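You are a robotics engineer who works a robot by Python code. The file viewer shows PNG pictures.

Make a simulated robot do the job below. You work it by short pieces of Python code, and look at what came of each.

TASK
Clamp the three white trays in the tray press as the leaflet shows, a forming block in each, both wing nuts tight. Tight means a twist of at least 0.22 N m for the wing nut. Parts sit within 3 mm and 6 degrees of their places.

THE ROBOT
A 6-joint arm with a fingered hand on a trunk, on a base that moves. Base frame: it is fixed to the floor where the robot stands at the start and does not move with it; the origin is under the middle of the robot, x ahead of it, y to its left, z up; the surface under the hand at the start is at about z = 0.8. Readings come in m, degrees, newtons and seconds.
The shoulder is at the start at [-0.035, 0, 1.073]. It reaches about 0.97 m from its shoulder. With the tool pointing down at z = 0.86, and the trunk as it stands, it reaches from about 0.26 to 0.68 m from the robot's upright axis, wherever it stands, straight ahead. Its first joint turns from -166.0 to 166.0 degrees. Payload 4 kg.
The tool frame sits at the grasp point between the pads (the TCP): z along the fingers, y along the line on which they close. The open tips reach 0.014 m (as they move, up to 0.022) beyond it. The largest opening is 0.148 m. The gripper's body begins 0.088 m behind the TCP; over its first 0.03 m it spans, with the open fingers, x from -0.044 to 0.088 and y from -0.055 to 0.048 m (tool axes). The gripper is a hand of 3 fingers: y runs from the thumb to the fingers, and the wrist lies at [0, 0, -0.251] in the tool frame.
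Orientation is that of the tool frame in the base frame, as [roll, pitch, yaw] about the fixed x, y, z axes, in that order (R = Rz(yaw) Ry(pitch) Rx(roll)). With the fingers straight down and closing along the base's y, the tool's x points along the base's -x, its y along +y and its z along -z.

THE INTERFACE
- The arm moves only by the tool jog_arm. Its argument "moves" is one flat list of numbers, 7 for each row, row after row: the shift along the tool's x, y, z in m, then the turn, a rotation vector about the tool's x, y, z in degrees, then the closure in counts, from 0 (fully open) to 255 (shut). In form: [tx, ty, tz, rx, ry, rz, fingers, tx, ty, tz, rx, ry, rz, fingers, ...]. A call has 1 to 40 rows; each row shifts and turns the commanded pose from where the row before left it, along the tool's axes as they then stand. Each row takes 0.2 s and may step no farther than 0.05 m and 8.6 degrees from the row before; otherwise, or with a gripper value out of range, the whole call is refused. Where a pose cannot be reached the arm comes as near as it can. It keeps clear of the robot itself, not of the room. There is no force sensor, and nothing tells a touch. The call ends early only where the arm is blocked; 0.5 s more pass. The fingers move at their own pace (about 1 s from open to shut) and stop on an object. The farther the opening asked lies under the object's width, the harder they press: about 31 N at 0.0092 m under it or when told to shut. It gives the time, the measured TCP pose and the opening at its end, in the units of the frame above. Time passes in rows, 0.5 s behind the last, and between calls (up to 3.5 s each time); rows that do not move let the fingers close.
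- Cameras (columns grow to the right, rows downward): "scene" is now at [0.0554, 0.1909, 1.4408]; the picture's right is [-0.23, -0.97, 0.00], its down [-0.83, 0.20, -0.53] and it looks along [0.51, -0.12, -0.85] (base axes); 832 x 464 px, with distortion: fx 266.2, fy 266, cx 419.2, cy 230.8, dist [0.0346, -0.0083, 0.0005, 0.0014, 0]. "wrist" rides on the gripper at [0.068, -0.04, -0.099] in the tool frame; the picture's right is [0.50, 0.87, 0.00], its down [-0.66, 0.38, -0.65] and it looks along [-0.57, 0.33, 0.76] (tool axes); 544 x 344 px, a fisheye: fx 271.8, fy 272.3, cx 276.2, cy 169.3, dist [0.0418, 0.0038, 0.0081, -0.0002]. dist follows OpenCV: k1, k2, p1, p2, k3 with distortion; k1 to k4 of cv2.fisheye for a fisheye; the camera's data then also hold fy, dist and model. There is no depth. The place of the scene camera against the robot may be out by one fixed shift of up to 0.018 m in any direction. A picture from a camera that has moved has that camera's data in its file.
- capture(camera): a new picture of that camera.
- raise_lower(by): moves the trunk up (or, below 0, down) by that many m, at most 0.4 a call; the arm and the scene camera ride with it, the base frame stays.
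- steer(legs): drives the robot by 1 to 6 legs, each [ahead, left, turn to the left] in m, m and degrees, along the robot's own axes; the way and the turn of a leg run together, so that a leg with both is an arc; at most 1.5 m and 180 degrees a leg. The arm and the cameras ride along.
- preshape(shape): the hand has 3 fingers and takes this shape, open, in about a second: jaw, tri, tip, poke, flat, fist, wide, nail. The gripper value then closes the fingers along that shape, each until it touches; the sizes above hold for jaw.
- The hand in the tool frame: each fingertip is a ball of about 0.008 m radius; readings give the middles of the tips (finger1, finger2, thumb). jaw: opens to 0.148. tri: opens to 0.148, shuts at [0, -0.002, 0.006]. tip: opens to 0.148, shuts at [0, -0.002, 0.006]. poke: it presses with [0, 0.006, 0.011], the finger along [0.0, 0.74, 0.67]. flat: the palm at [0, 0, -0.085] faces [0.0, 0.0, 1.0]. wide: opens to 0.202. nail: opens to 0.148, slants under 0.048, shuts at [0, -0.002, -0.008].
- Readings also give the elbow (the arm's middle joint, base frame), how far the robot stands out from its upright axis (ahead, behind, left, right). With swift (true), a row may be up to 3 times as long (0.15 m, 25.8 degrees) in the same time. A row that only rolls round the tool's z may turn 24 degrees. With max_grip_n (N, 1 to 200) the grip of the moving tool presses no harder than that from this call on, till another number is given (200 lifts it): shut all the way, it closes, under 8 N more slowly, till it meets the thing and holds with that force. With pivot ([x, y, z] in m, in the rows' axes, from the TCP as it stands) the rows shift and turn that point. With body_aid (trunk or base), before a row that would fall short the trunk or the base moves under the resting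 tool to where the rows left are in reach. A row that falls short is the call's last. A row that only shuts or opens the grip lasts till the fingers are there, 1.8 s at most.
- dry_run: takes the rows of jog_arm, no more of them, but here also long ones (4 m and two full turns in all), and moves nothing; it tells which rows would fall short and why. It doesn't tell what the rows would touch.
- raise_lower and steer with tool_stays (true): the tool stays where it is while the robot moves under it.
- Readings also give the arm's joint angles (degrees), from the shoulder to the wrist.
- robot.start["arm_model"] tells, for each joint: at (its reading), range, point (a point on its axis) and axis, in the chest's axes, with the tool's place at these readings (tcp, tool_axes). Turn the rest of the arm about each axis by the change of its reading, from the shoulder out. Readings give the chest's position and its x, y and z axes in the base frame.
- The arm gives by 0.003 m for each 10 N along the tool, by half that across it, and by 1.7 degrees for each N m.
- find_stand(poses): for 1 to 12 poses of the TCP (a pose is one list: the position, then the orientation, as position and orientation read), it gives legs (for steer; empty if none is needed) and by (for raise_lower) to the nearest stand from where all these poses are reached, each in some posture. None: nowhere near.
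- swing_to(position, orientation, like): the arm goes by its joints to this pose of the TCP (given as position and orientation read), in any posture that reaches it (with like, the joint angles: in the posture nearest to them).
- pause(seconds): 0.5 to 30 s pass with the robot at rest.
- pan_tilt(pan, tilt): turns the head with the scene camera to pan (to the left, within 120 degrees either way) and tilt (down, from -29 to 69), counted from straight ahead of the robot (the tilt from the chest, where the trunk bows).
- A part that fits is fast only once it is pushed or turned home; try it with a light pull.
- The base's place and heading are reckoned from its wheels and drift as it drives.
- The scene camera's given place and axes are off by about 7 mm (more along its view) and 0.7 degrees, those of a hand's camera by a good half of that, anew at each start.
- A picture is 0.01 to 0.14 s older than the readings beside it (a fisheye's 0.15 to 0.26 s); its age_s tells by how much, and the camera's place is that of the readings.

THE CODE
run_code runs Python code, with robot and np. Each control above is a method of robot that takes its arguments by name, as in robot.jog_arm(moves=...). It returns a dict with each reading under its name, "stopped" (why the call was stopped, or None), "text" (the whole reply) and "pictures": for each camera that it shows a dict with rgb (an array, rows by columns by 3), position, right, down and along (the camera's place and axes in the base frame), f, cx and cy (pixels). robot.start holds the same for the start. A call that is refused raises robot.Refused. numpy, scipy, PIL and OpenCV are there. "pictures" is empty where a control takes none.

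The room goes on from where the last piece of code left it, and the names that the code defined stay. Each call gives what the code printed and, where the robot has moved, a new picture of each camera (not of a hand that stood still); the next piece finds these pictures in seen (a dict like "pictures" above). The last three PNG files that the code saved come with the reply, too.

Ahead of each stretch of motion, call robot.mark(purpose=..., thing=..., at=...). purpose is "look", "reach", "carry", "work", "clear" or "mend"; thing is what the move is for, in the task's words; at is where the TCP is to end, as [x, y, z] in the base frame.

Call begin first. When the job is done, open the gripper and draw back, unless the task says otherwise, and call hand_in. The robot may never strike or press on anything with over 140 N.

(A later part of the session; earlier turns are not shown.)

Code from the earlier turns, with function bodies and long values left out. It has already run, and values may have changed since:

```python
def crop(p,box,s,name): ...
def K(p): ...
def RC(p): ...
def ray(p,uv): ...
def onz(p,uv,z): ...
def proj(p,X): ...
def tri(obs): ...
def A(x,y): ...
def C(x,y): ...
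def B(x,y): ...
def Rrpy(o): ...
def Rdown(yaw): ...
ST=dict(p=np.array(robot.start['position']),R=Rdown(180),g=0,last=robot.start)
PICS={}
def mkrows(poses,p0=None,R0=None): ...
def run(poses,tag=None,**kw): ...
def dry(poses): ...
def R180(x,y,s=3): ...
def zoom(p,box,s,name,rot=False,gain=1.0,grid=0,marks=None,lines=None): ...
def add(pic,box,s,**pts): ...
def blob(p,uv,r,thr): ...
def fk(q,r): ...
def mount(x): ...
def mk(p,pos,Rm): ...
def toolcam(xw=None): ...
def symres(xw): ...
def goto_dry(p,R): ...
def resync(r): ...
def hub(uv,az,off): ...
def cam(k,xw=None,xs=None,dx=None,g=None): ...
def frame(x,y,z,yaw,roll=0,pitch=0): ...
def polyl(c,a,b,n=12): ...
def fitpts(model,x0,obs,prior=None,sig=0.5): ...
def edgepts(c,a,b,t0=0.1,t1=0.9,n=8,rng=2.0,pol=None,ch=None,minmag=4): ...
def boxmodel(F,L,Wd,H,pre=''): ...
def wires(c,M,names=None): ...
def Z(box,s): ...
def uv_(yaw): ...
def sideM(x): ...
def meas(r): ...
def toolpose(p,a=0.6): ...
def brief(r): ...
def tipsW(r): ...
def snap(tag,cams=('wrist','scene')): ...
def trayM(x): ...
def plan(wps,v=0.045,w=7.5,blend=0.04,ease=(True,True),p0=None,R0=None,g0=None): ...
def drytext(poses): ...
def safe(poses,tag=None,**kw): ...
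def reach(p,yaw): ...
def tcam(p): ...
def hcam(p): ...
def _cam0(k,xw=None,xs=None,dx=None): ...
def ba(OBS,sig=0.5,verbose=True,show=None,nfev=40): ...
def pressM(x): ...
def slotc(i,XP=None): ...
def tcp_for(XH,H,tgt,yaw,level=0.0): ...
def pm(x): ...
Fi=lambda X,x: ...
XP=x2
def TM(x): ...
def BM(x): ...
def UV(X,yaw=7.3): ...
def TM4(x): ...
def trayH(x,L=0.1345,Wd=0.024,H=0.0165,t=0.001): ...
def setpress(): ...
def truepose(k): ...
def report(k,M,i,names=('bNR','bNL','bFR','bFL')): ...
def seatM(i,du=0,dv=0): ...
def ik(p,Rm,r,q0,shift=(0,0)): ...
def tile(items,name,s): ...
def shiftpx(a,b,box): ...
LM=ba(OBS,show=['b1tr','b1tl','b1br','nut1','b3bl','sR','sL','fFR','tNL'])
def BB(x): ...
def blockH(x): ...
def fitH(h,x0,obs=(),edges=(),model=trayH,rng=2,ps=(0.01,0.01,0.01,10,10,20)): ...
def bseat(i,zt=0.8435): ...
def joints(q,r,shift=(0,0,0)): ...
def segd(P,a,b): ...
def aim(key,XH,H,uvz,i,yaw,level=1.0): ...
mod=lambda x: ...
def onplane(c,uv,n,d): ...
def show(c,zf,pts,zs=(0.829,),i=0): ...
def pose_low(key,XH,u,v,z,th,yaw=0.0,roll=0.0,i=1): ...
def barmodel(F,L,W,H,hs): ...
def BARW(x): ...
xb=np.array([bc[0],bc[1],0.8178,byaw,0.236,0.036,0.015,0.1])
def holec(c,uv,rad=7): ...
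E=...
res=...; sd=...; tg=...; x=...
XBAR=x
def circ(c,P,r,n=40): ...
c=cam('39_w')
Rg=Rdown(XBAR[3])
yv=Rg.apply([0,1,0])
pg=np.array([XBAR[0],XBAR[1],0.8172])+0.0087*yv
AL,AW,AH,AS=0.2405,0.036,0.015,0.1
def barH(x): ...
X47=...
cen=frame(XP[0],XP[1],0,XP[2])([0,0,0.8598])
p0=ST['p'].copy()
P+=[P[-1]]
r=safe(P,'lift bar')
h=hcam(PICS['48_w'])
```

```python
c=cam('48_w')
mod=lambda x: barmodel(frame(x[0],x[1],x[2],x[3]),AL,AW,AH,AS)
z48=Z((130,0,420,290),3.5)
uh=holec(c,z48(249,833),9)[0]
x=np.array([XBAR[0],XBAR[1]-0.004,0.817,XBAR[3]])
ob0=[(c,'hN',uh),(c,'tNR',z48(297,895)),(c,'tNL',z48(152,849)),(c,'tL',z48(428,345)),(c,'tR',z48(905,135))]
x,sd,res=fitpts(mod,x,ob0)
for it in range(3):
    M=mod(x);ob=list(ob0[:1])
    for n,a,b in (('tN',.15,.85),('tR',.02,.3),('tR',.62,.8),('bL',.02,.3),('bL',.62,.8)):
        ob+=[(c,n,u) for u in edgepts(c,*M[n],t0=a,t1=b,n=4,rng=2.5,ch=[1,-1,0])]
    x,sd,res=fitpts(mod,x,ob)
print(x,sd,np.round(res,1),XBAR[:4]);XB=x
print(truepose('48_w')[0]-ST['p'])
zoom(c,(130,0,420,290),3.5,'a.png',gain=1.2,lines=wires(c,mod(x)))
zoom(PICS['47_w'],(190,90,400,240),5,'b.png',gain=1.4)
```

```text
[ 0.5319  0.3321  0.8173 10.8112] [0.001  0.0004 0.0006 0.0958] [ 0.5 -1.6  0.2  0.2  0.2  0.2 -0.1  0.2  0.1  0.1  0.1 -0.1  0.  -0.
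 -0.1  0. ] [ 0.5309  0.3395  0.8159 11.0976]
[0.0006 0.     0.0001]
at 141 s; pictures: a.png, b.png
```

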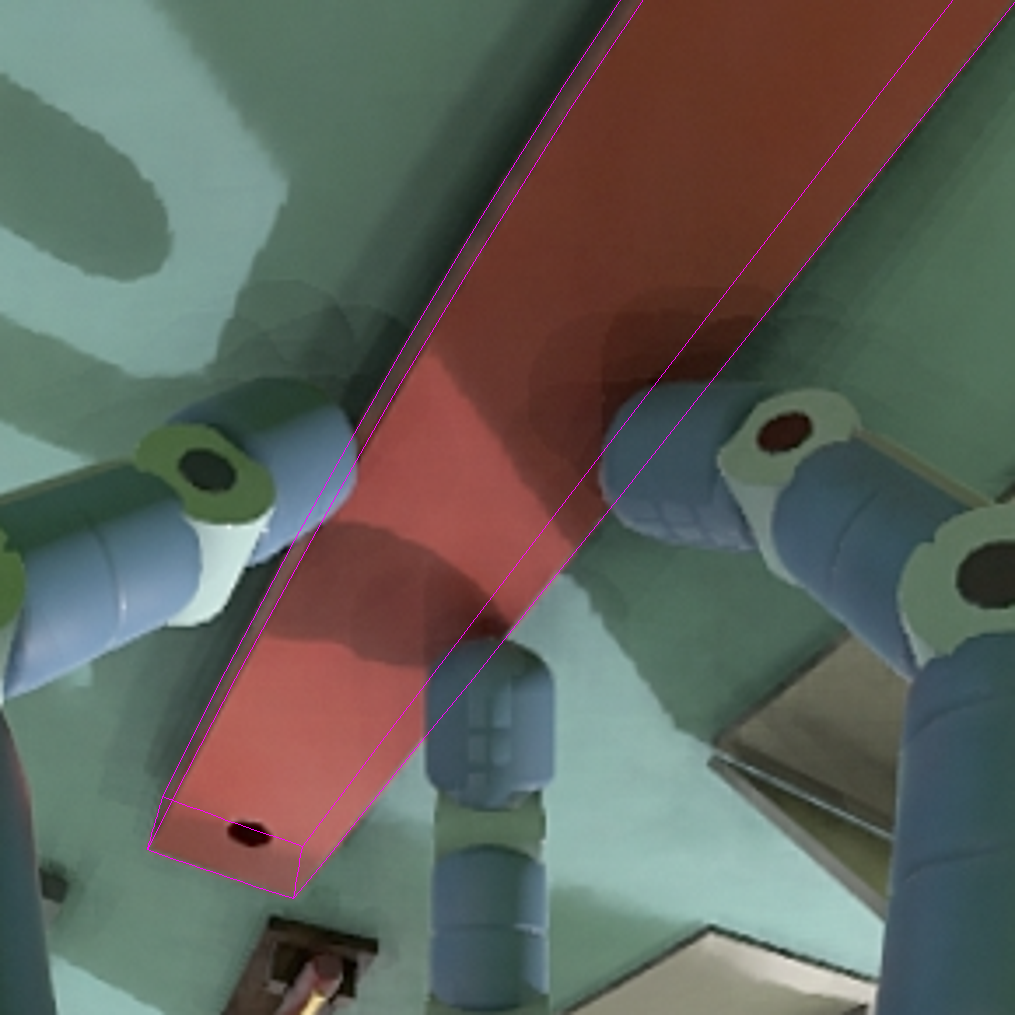

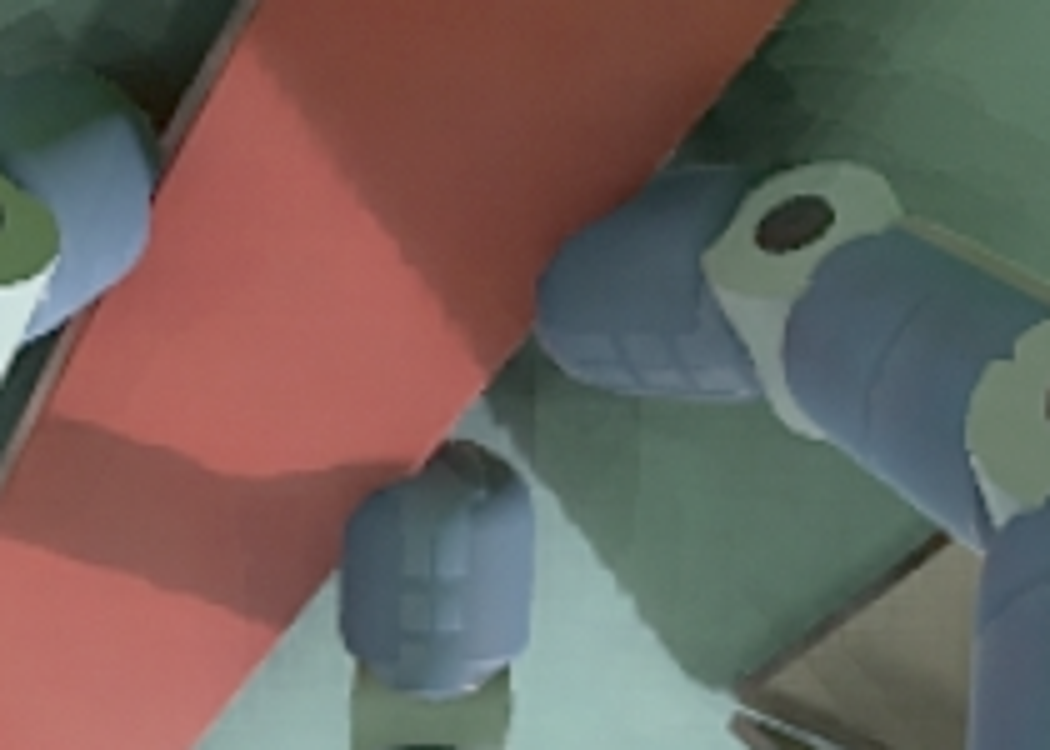

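```python
def ballc(c,P,r,n=40):
    o=np.array(c['position']);d=np.array(P)-o;D=np.linalg.norm(d);d/=D;a=np.cross(d,[0,0,1.]);a/=np.linalg.norm(a);b=np.cross(d,a);rr=r*np.sqrt(1-(r/D)**2)
    return proj(c,np.array([o+d*(D-r*r/D)+rr*(a*np.cos(t)+b*np.sin(t)) for t in np.linspace(0,2*np.pi,n)]))
tc=toolcam()
for k,nm in (('48_w','a.png'),('47_w','b.png'),('36_w','c.png')):
    zoom(PICS[k],(160,90,390,250),4.8,nm,gain=1.4,lines=[ballc(tc,t,0.008) for t in PICS[k]['tips']],marks=[proj(tc,t) for t in PICS[k]['tips']])
```

```text
at 141 s; pictures: a.png, b.png, c.png
```

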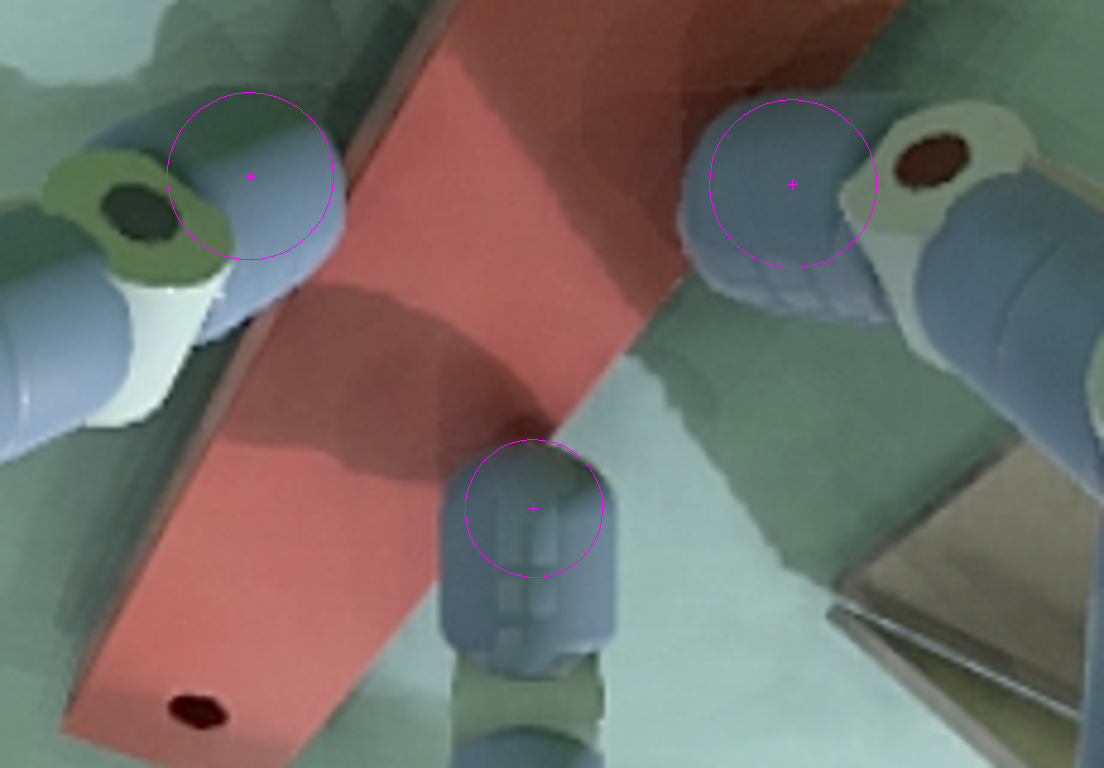

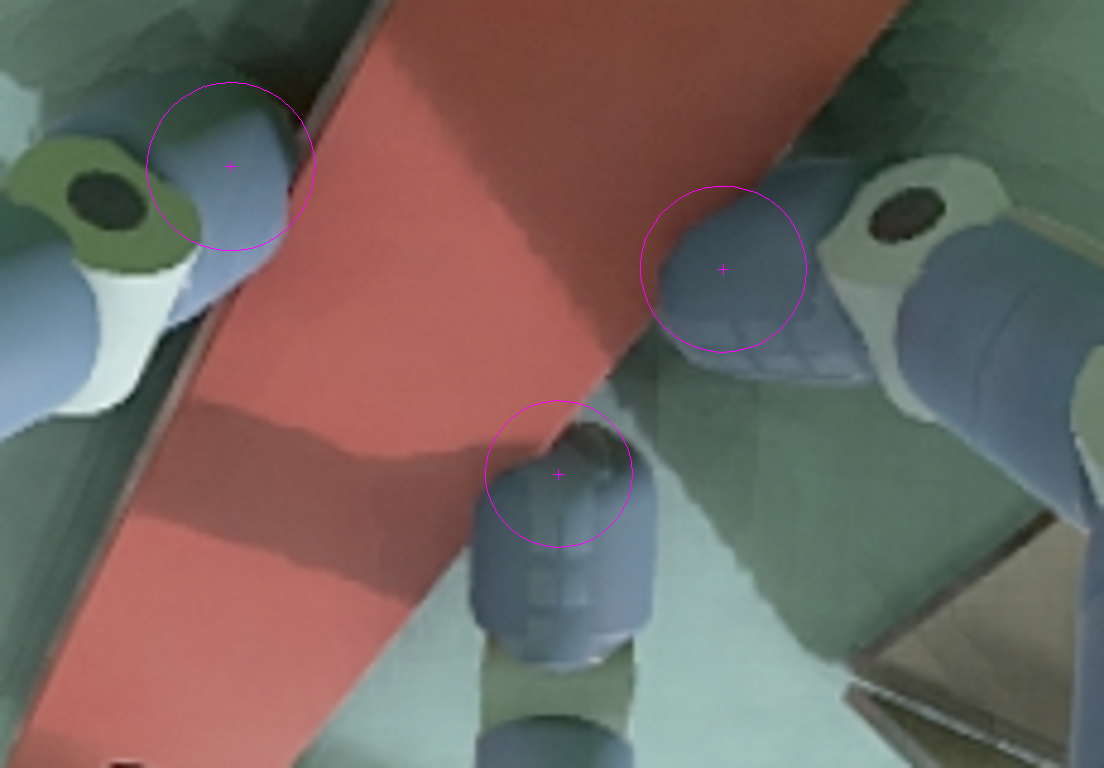

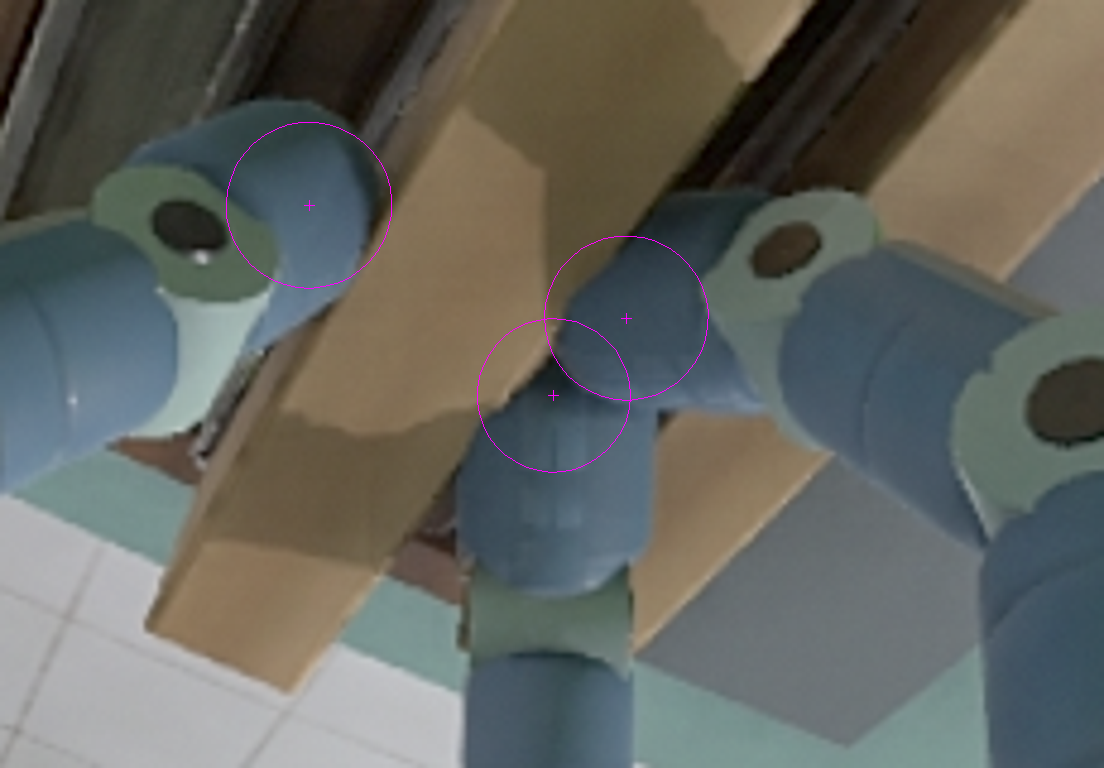

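```python
Rg=Rdown(XB[3]);yv=Rg.apply([0,1,0])
pg=np.array([XB[0]-0.0004,XB[1],0.8156])+0.0088*yv
robot.mark(purpose='mend',thing='red bar',at=[round(float(x),4) for x in pg])
p0=ST['p'].copy();ph=np.r_[pg[:2],0.835]
P=[((p0+ph)/2+[0,0,0.001],Rg,115),(ph,Rg,115),(ph-[0,0,0.002],Rg,115)]+plan([(pg,Rg,None,0.006)],p0=ph-[0,0,0.002],R0=Rg,g0=115,ease=(False,True))+[(pg,Rg,115)]
r=safe(P,'bar down')
if r:
    snap('49',('wrist',));h=hcam(PICS['49_w'])
    zoom(h,(110,0,440,290),3.2,'a.png',gain=1.2,lines=wires(h,barH([0,-0.0088,0.0017,0,0,0])))
    X49=fitH(h,[0,-0.0088,0.0017,0,0,0],obs=[(h,'hF',holec(h,proj(h,barH([0,-0.0088,0.0017,0,0,0])['hF']),9)[0])],edges=(('bR',0.2,0.4),('bR',0.65,0.95),('tL',0.25,0.45),('tL',0.7,0.97),('tF',.15,.85)),model=barH,rng=2.5,ps=(0.003,0.003,0.003,3,0.3,0.3))
```

```text
t 143.3 stop None pos [0.5324 0.3234 0.8156] ori [179.9   0.   10.8] open 0.0807 q [4.7, 33.7, 0.0, 99.5, 1.2, 37.2, 98.4]
   err mm [-0.7 -0.   0. ] deg [-0.1  0.  -0. ] tips [[0.0417, 0.0239, 0.0063], [-0.0418, 0.0232, 0.006], [0.0002, -0.0481, 0.0062]] chest [0.0138, 0.1319, 1.0775]
inhand [-0.0004 -0.0085  0.0009  0.1272  0.0387  0.0921] [0.0015 0.0002 0.0004 0.1329 0.2974 0.2555] rms 0.39 24
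at 143 s; pictures: scene, wrist, a.png
```

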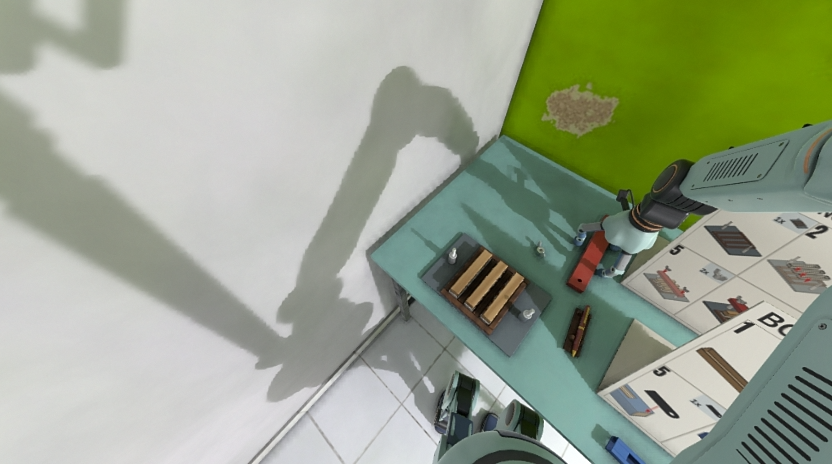

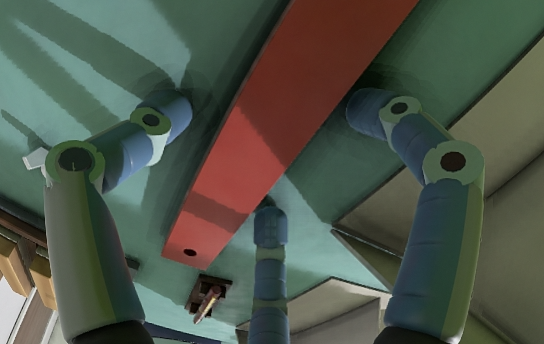

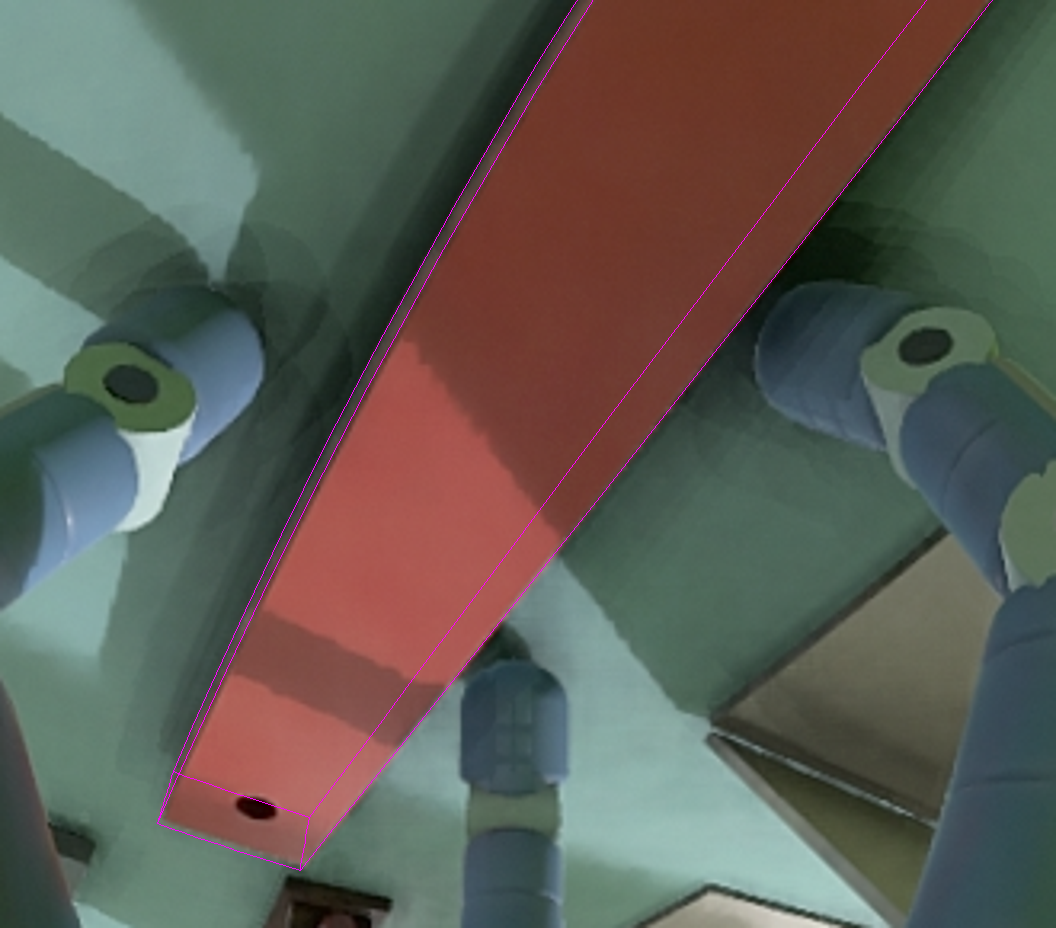

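```python
p0=ST['p'].copy()
P=[(p0-[0,0,0.0015],Rg,115),(p0-[0,0,0.0025],Rg,115),(p0-[0,0,0.0025],Rg,115)]
r=safe(P,'bar touch');snap('50',('wrist',));h=hcam(PICS['50_w'])
AE=(('bR',0.2,0.4),('bR',0.65,0.95),('tL',0.25,0.45),('tL',0.7,0.97),('tF',.15,.85))
h49=hcam(PICS['49_w'])
u49=holec(h49,proj(h49,barH(X49)['hF']),9)[0];u50=holec(h,u49+[-2,2],9)[0]
J=(proj(h,barH(X49)['hF']+[0,0,0.001])-proj(h,barH(X49)['hF']));print(u49,u50,J,'sunk mm',(u50-u49)@J/(J@J))
X50=fitH(h,X49+[0,0,0.002,0,0,0],obs=[(h,'hF',u50)],edges=AE,model=barH,rng=2.5,ps=(0.0003,0.003,0.003,3,0.3,0.3))
zoom(h,(110,0,440,290),3.2,'a.png',gain=1.2)
```

```text
t 144.1 stop None pos [0.5324 0.3237 0.8147] ori [179.8   0.   10.8] open 0.0807 q [4.7, 33.8, 0.0, 99.4, 1.0, 37.2, 98.6]
   err mm [-0.7  0.2  1.6] deg [-0.2 -0.  -0. ] tips [[0.0417, 0.0239, 0.0063], [-0.0418, 0.0232, 0.006], [0.0002, -0.0481, 0.0062]] chest [0.0136, 0.1319, 1.0775]
[188.6379 253.4479] [188.0013 254.9868] [-0.2724  1.1993] sunk mm 1.3348470313134657
inhand [-0.0004 -0.0087  0.0026  0.0846  0.0705  0.0789] [0.0003 0.0001 0.0003 0.099  0.2937 0.1593] rms 0.28 25
at 144 s; pictures: scene, wrist, a.png
```

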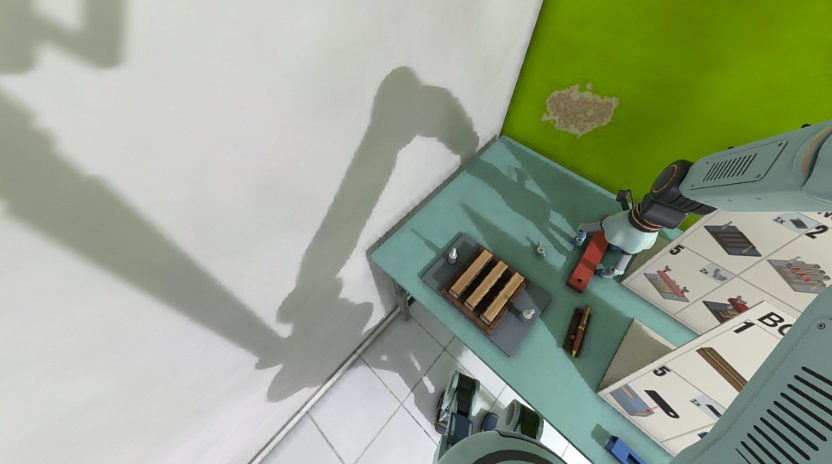

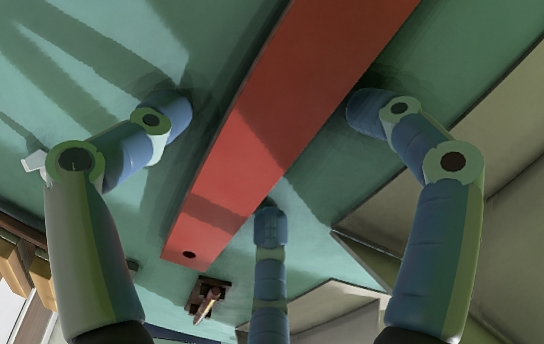

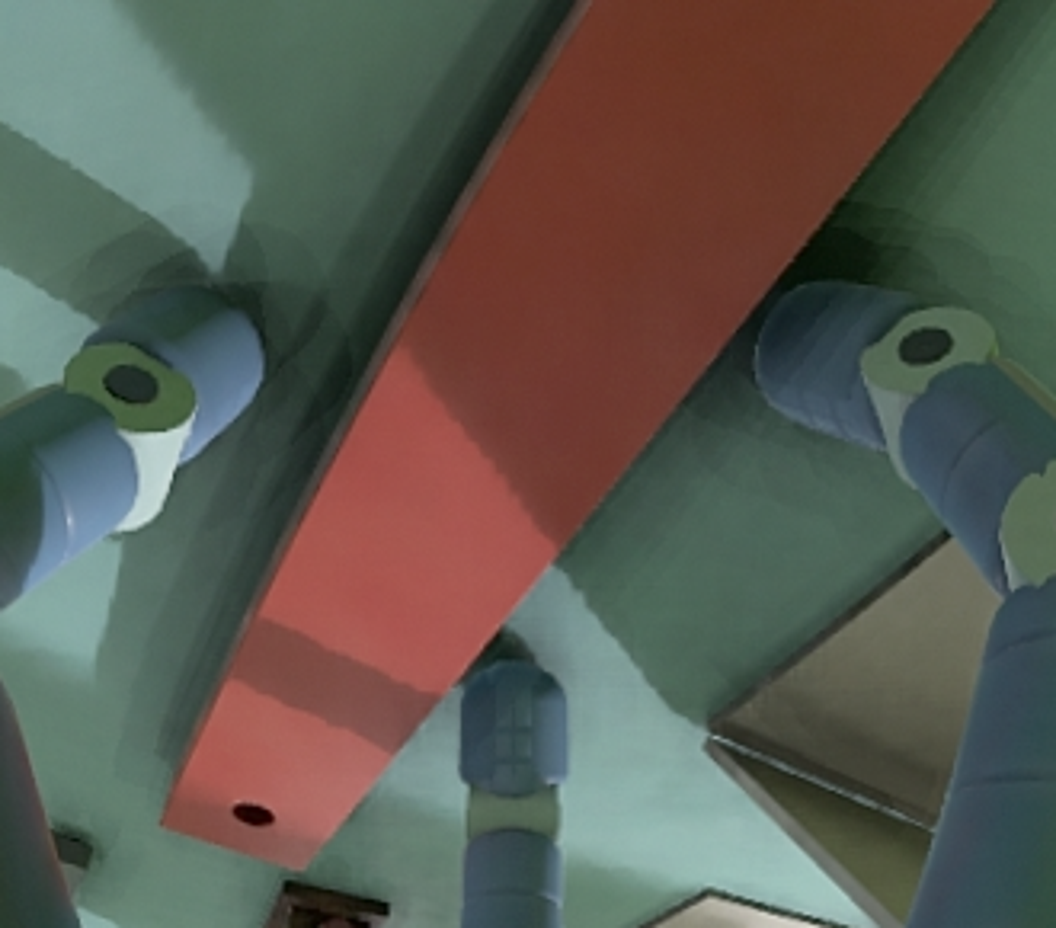

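```python
p0=ST['p'].copy()+[0,0,0.0009]
r=safe([(p0,Rg,178),(p0,Rg,178),(p0,Rg,178),(p0,Rg,178),(p0,Rg,178),(p0,Rg,178),(p0,Rg,178),(p0,Rg,178)],'bar close',max_grip_n=8)
snap('51',('wrist',));h=hcam(PICS['51_w'])
X51=fitH(h,X50,obs=[(h,'hF',holec(h,u50,9)[0])],edges=AE,model=barH,rng=2.5,ps=(0.001,0.003,0.003,3,1,1))
zoom(PICS['51_w'],(160,90,390,280),4.8,'a.png',gain=1.4,lines=[ballc(tc,t,0.008) for t in PICS['51_w']['tips']])
```

```text
t 146.7 stop None pos [0.5328 0.3235 0.8146] ori [180.   -0.   10.8] open 0.0473 q [4.8, 33.8, 0.0, 99.4, 1.3, 37.1, 98.2]
   err mm [-0.3  0.1  0.6] deg [-0. -0. -0.] tips [[0.0229, 0.0143, 0.0046], [-0.0227, 0.0149, 0.004], [-0.0001, -0.0331, 0.0057]] chest [0.0138, 0.1318, 1.0775]
inhand [-0.0001 -0.0088  0.0027  0.0714  0.453  -0.0345] [0.001  0.0002 0.0004 0.1262 0.8442 0.256 ] rms 0.47 25
at 147 s; pictures: scene, wrist, a.png
```

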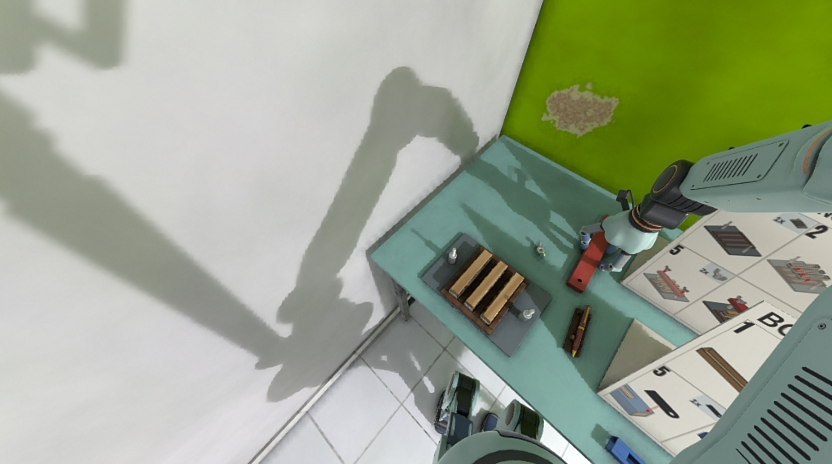

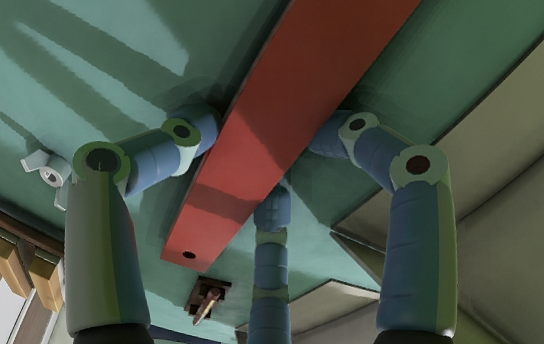

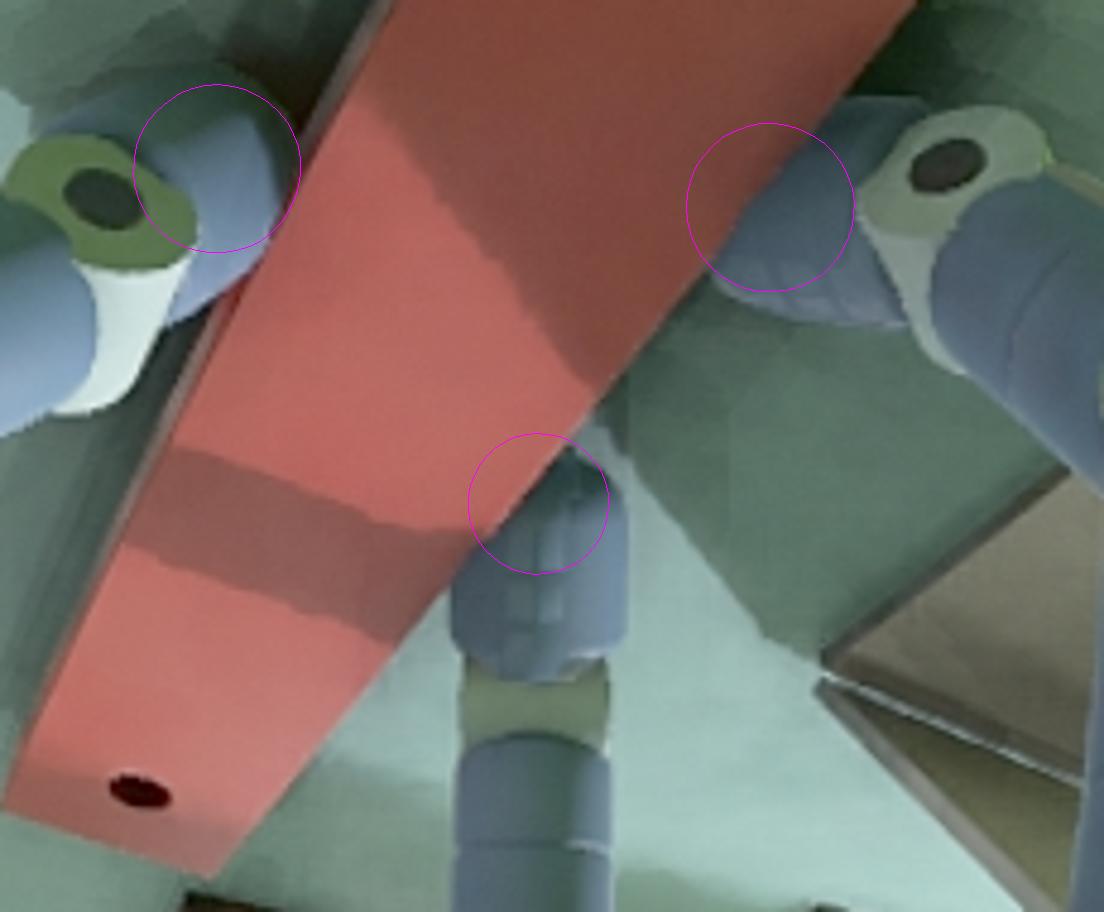

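```python
robot.mark(purpose='carry',thing='red bar',at=[round(float(x),4) for x in cen])
p0=ST['p'].copy()
P=plan([(p0+[0,0,0.02],None,None,0.006)]);P+=[P[-1]]
r=safe(P,'lift bar');snap('52',('wrist',));h=hcam(PICS['52_w'])
zoom(h,(130,0,420,290),3.5,'a.png',gain=1.2,lines=wires(h,barH(X51)),marks=[proj(h,barH(X51)['hF'])])
```

```text
t 148.0 stop None pos [0.5333 0.3231 0.8329] ori [179.8  -0.   10.8] open 0.0466 q [4.8, 31.7, 0.0, 99.5, 1.0, 39.1, 98.5]
   err mm [ 0.1 -0.3 -1.1] deg [-0.2 -0.1 -0. ] tips [[0.0229, 0.0143, 0.0046], [-0.0242, 0.0136, 0.0053], [-0.0001, -0.0331, 0.0057]] chest [0.014, 0.132, 1.0775]
at 148 s; pictures: scene, wrist, a.png
```

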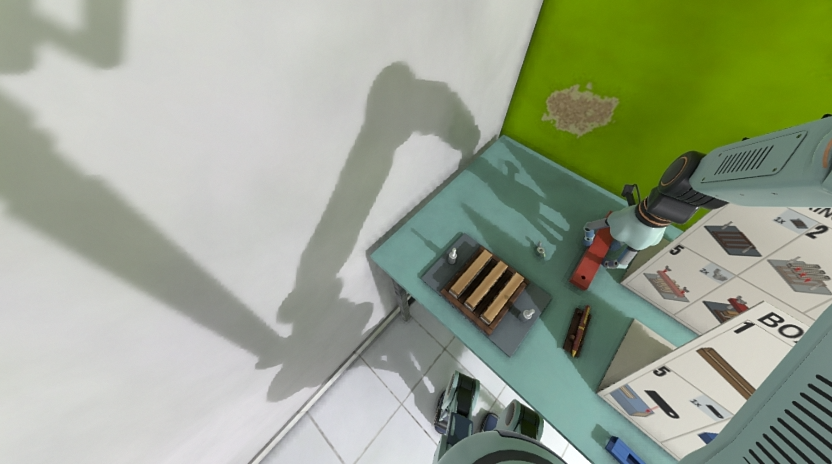

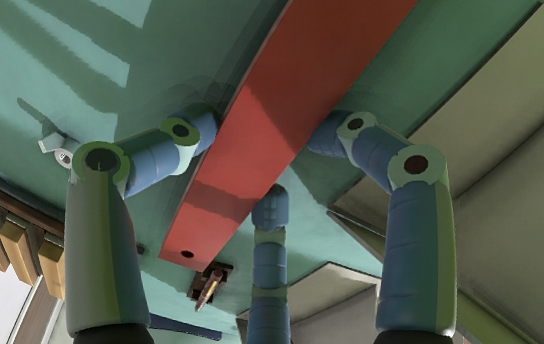

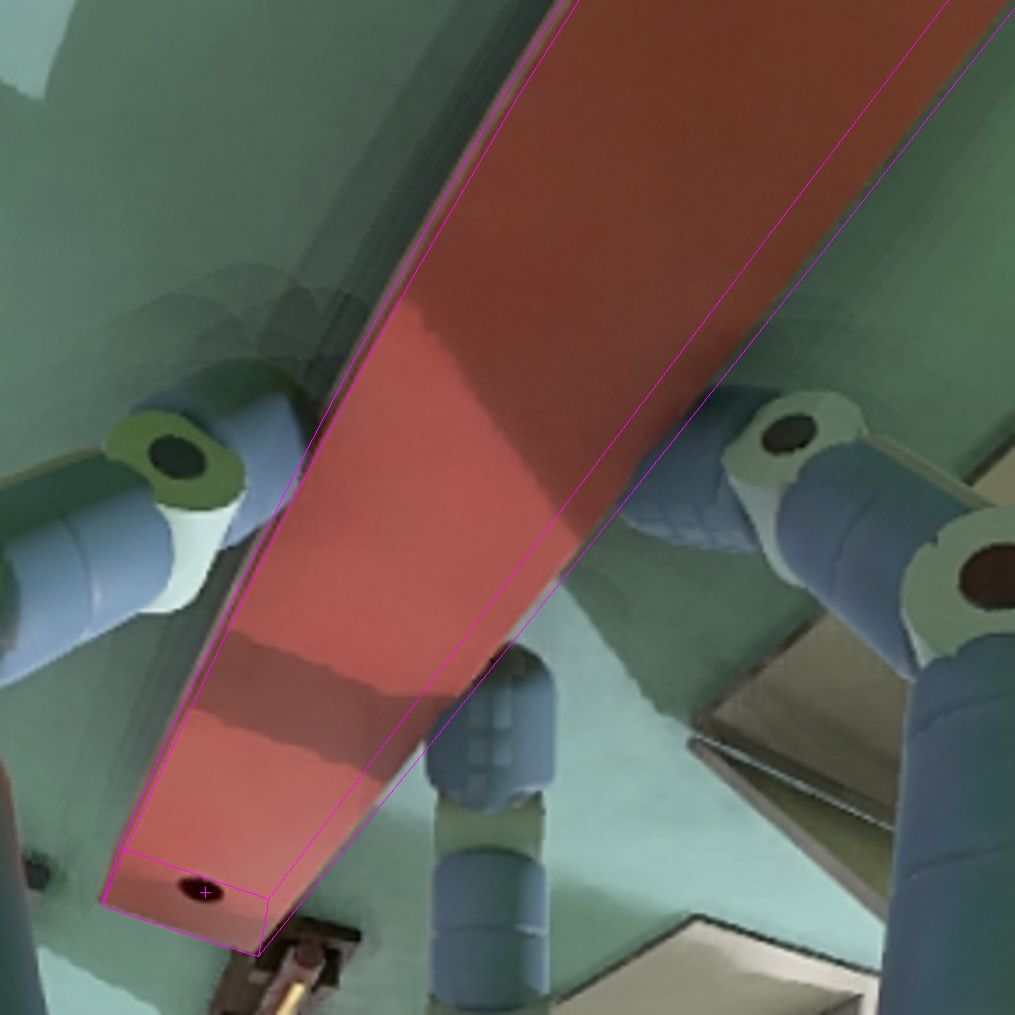

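```python
AH=0.016
X52=fitH(h,X51,obs=[(h,'hF',holec(h,proj(h,barH(X51)['hF']),9)[0])],edges=AE,model=barH,rng=3,ps=(0.001,0.003,0.003,3,2,2))
s=frame(XP[0],XP[1],0,XP[2])([0,0,0.888])
ph,Rh=tcp_for(X52,AH,s,XP[2]+270)
print(ph,Rh.as_euler('xyz',degrees=True))
p0=ST['p'].copy()
wps=[(p0+[-0.005,0.005,0.045],Rdown(13),None,0.02),((0.46,0.37,0.92),Rdown(38),None,0.03),(ph+[0.045,-0.008,0.022],Rdown(92),None,0.03),(ph+[0,0,0.012],Rh,None,0.02),(ph,Rh,None,0.008)]
P=plan(wps,w=6,blend=0.03);P+=[P[-1]];print(len(P))
r=safe(P,'carry bar')
if r:
    snap('53');h=hcam(PICS['53_w']);c=cam('53_w')
    zoom(h,(0,0,544,344),2,'a.png',gain=1.3,lines=wires(h,barH(X52),['tR','tL','tF'])+[wires(c,bseat(i,0.8448),['tR','tL','tN','tF'])[j] for i in (-1,0,1) for j in range(4)],marks=[proj(h,barH(X52)['hF']),proj(c,LM['sR']),proj(c,LM['svR'])])
    zoom(cam('53_s'),(415,205,565,355),6.5,'b.png',gain=1.3)
```

```text
inhand [ 0.0008 -0.0096  0.0018  0.0183  1.0735 -0.1231] [0.0014 0.0003 0.0005 0.1557 1.077  0.3376] rms 0.9 27
[0.267  0.4462 0.9022] [180.      0.     96.946]
22
t 152.6 stop None pos [0.2665 0.4465 0.9015] ori [-179.8    0.1   96.9] open 0.0466 q [-29.8, 9.5, 0.0, 127.8, -8.3, 34.7, 54.1]
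   err mm [-0.5  0.2 -0.7] deg [-0.2  0.2 -0.1] tips [[0.0212, 0.0154, 0.0038], [-0.0224, 0.0143, 0.0038], [-0.0001, -0.0331, 0.0057]] chest [0.0138, 0.1321, 1.0775]
at 153 s; pictures: scene, wrist, a.png, b.png
```

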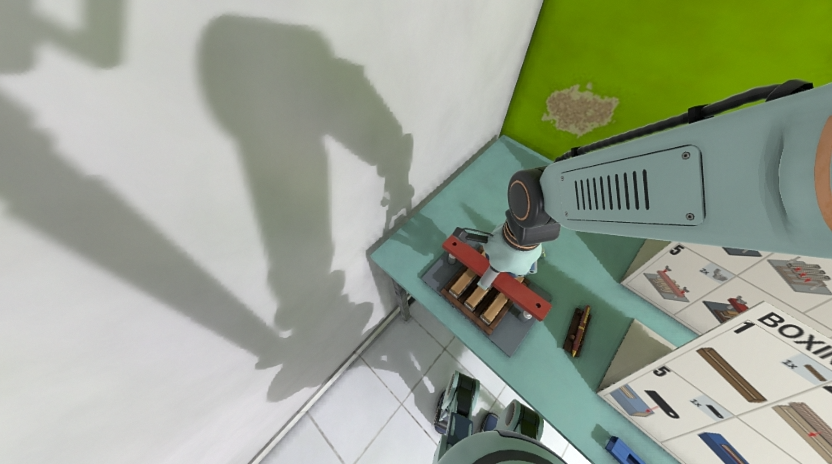

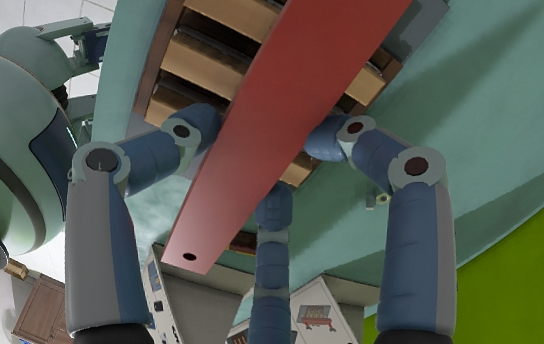

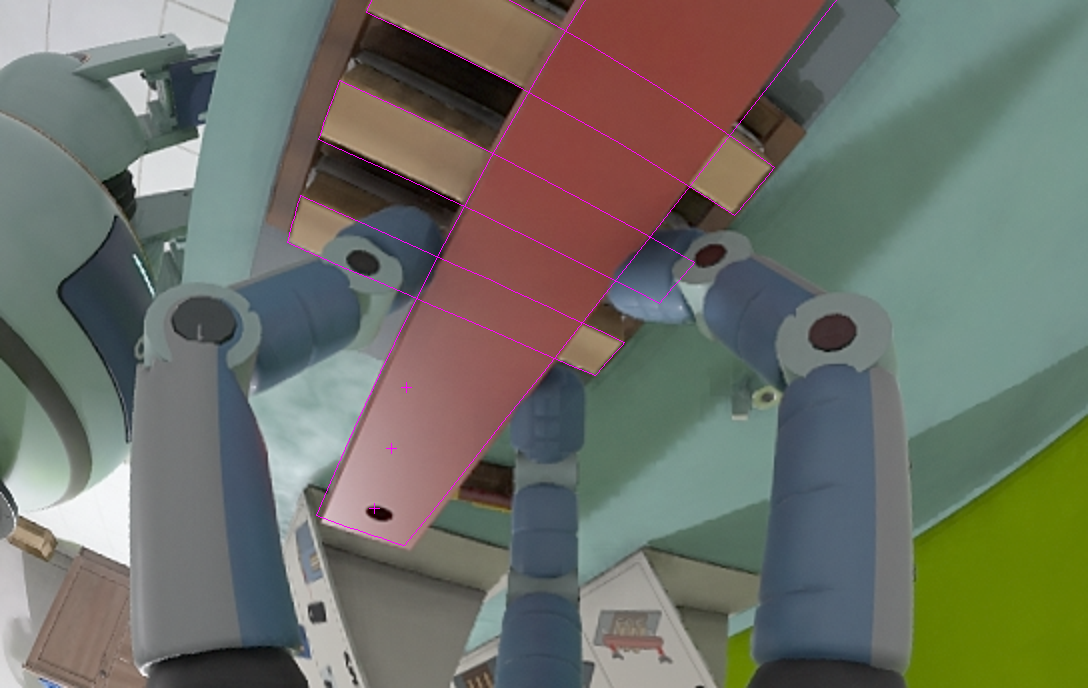

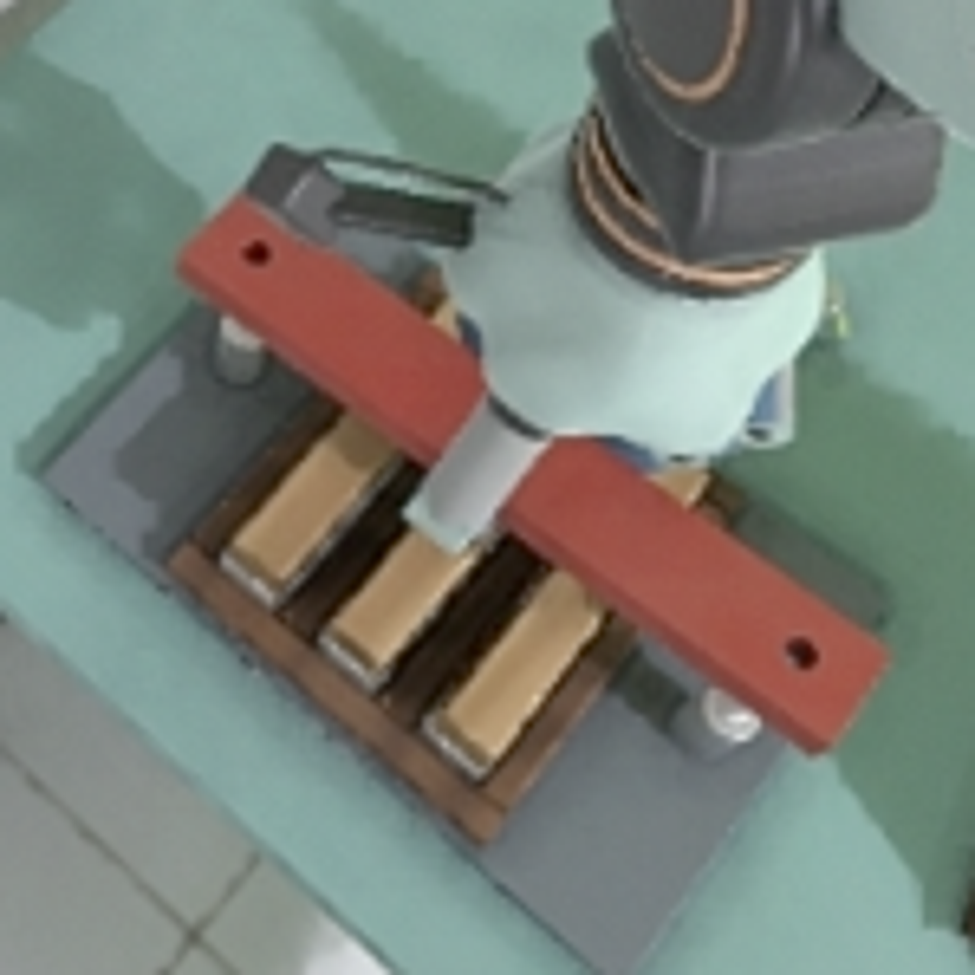

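```python
PM=pressM(XP)
names=['oN','oF','oL','oR','pN','pF','pL','pR','obN','obF','obL','obR']
zoom(c,(110,0,260,190),6,'a.png',gain=1.4,lines=wires(c,PM,names),grid=10)
zoom(c,(270,0,460,200),5.5,'b.png',gain=1.4,lines=wires(c,PM,names),grid=10)
c9=cam('39_w');zoom(c9,(70,0,370,210),3.8,'c.png',gain=1.4,lines=wires(c9,PM,names)+[circ(c9,PM['sR'],0.004),circ(c9,PM['svR'],0.009),circ(c9,PM['sL'],0.004),circ(c9,PM['svL'],0.009)])
```

```text
at 153 s; pictures: a.png, b.png, c.png
```

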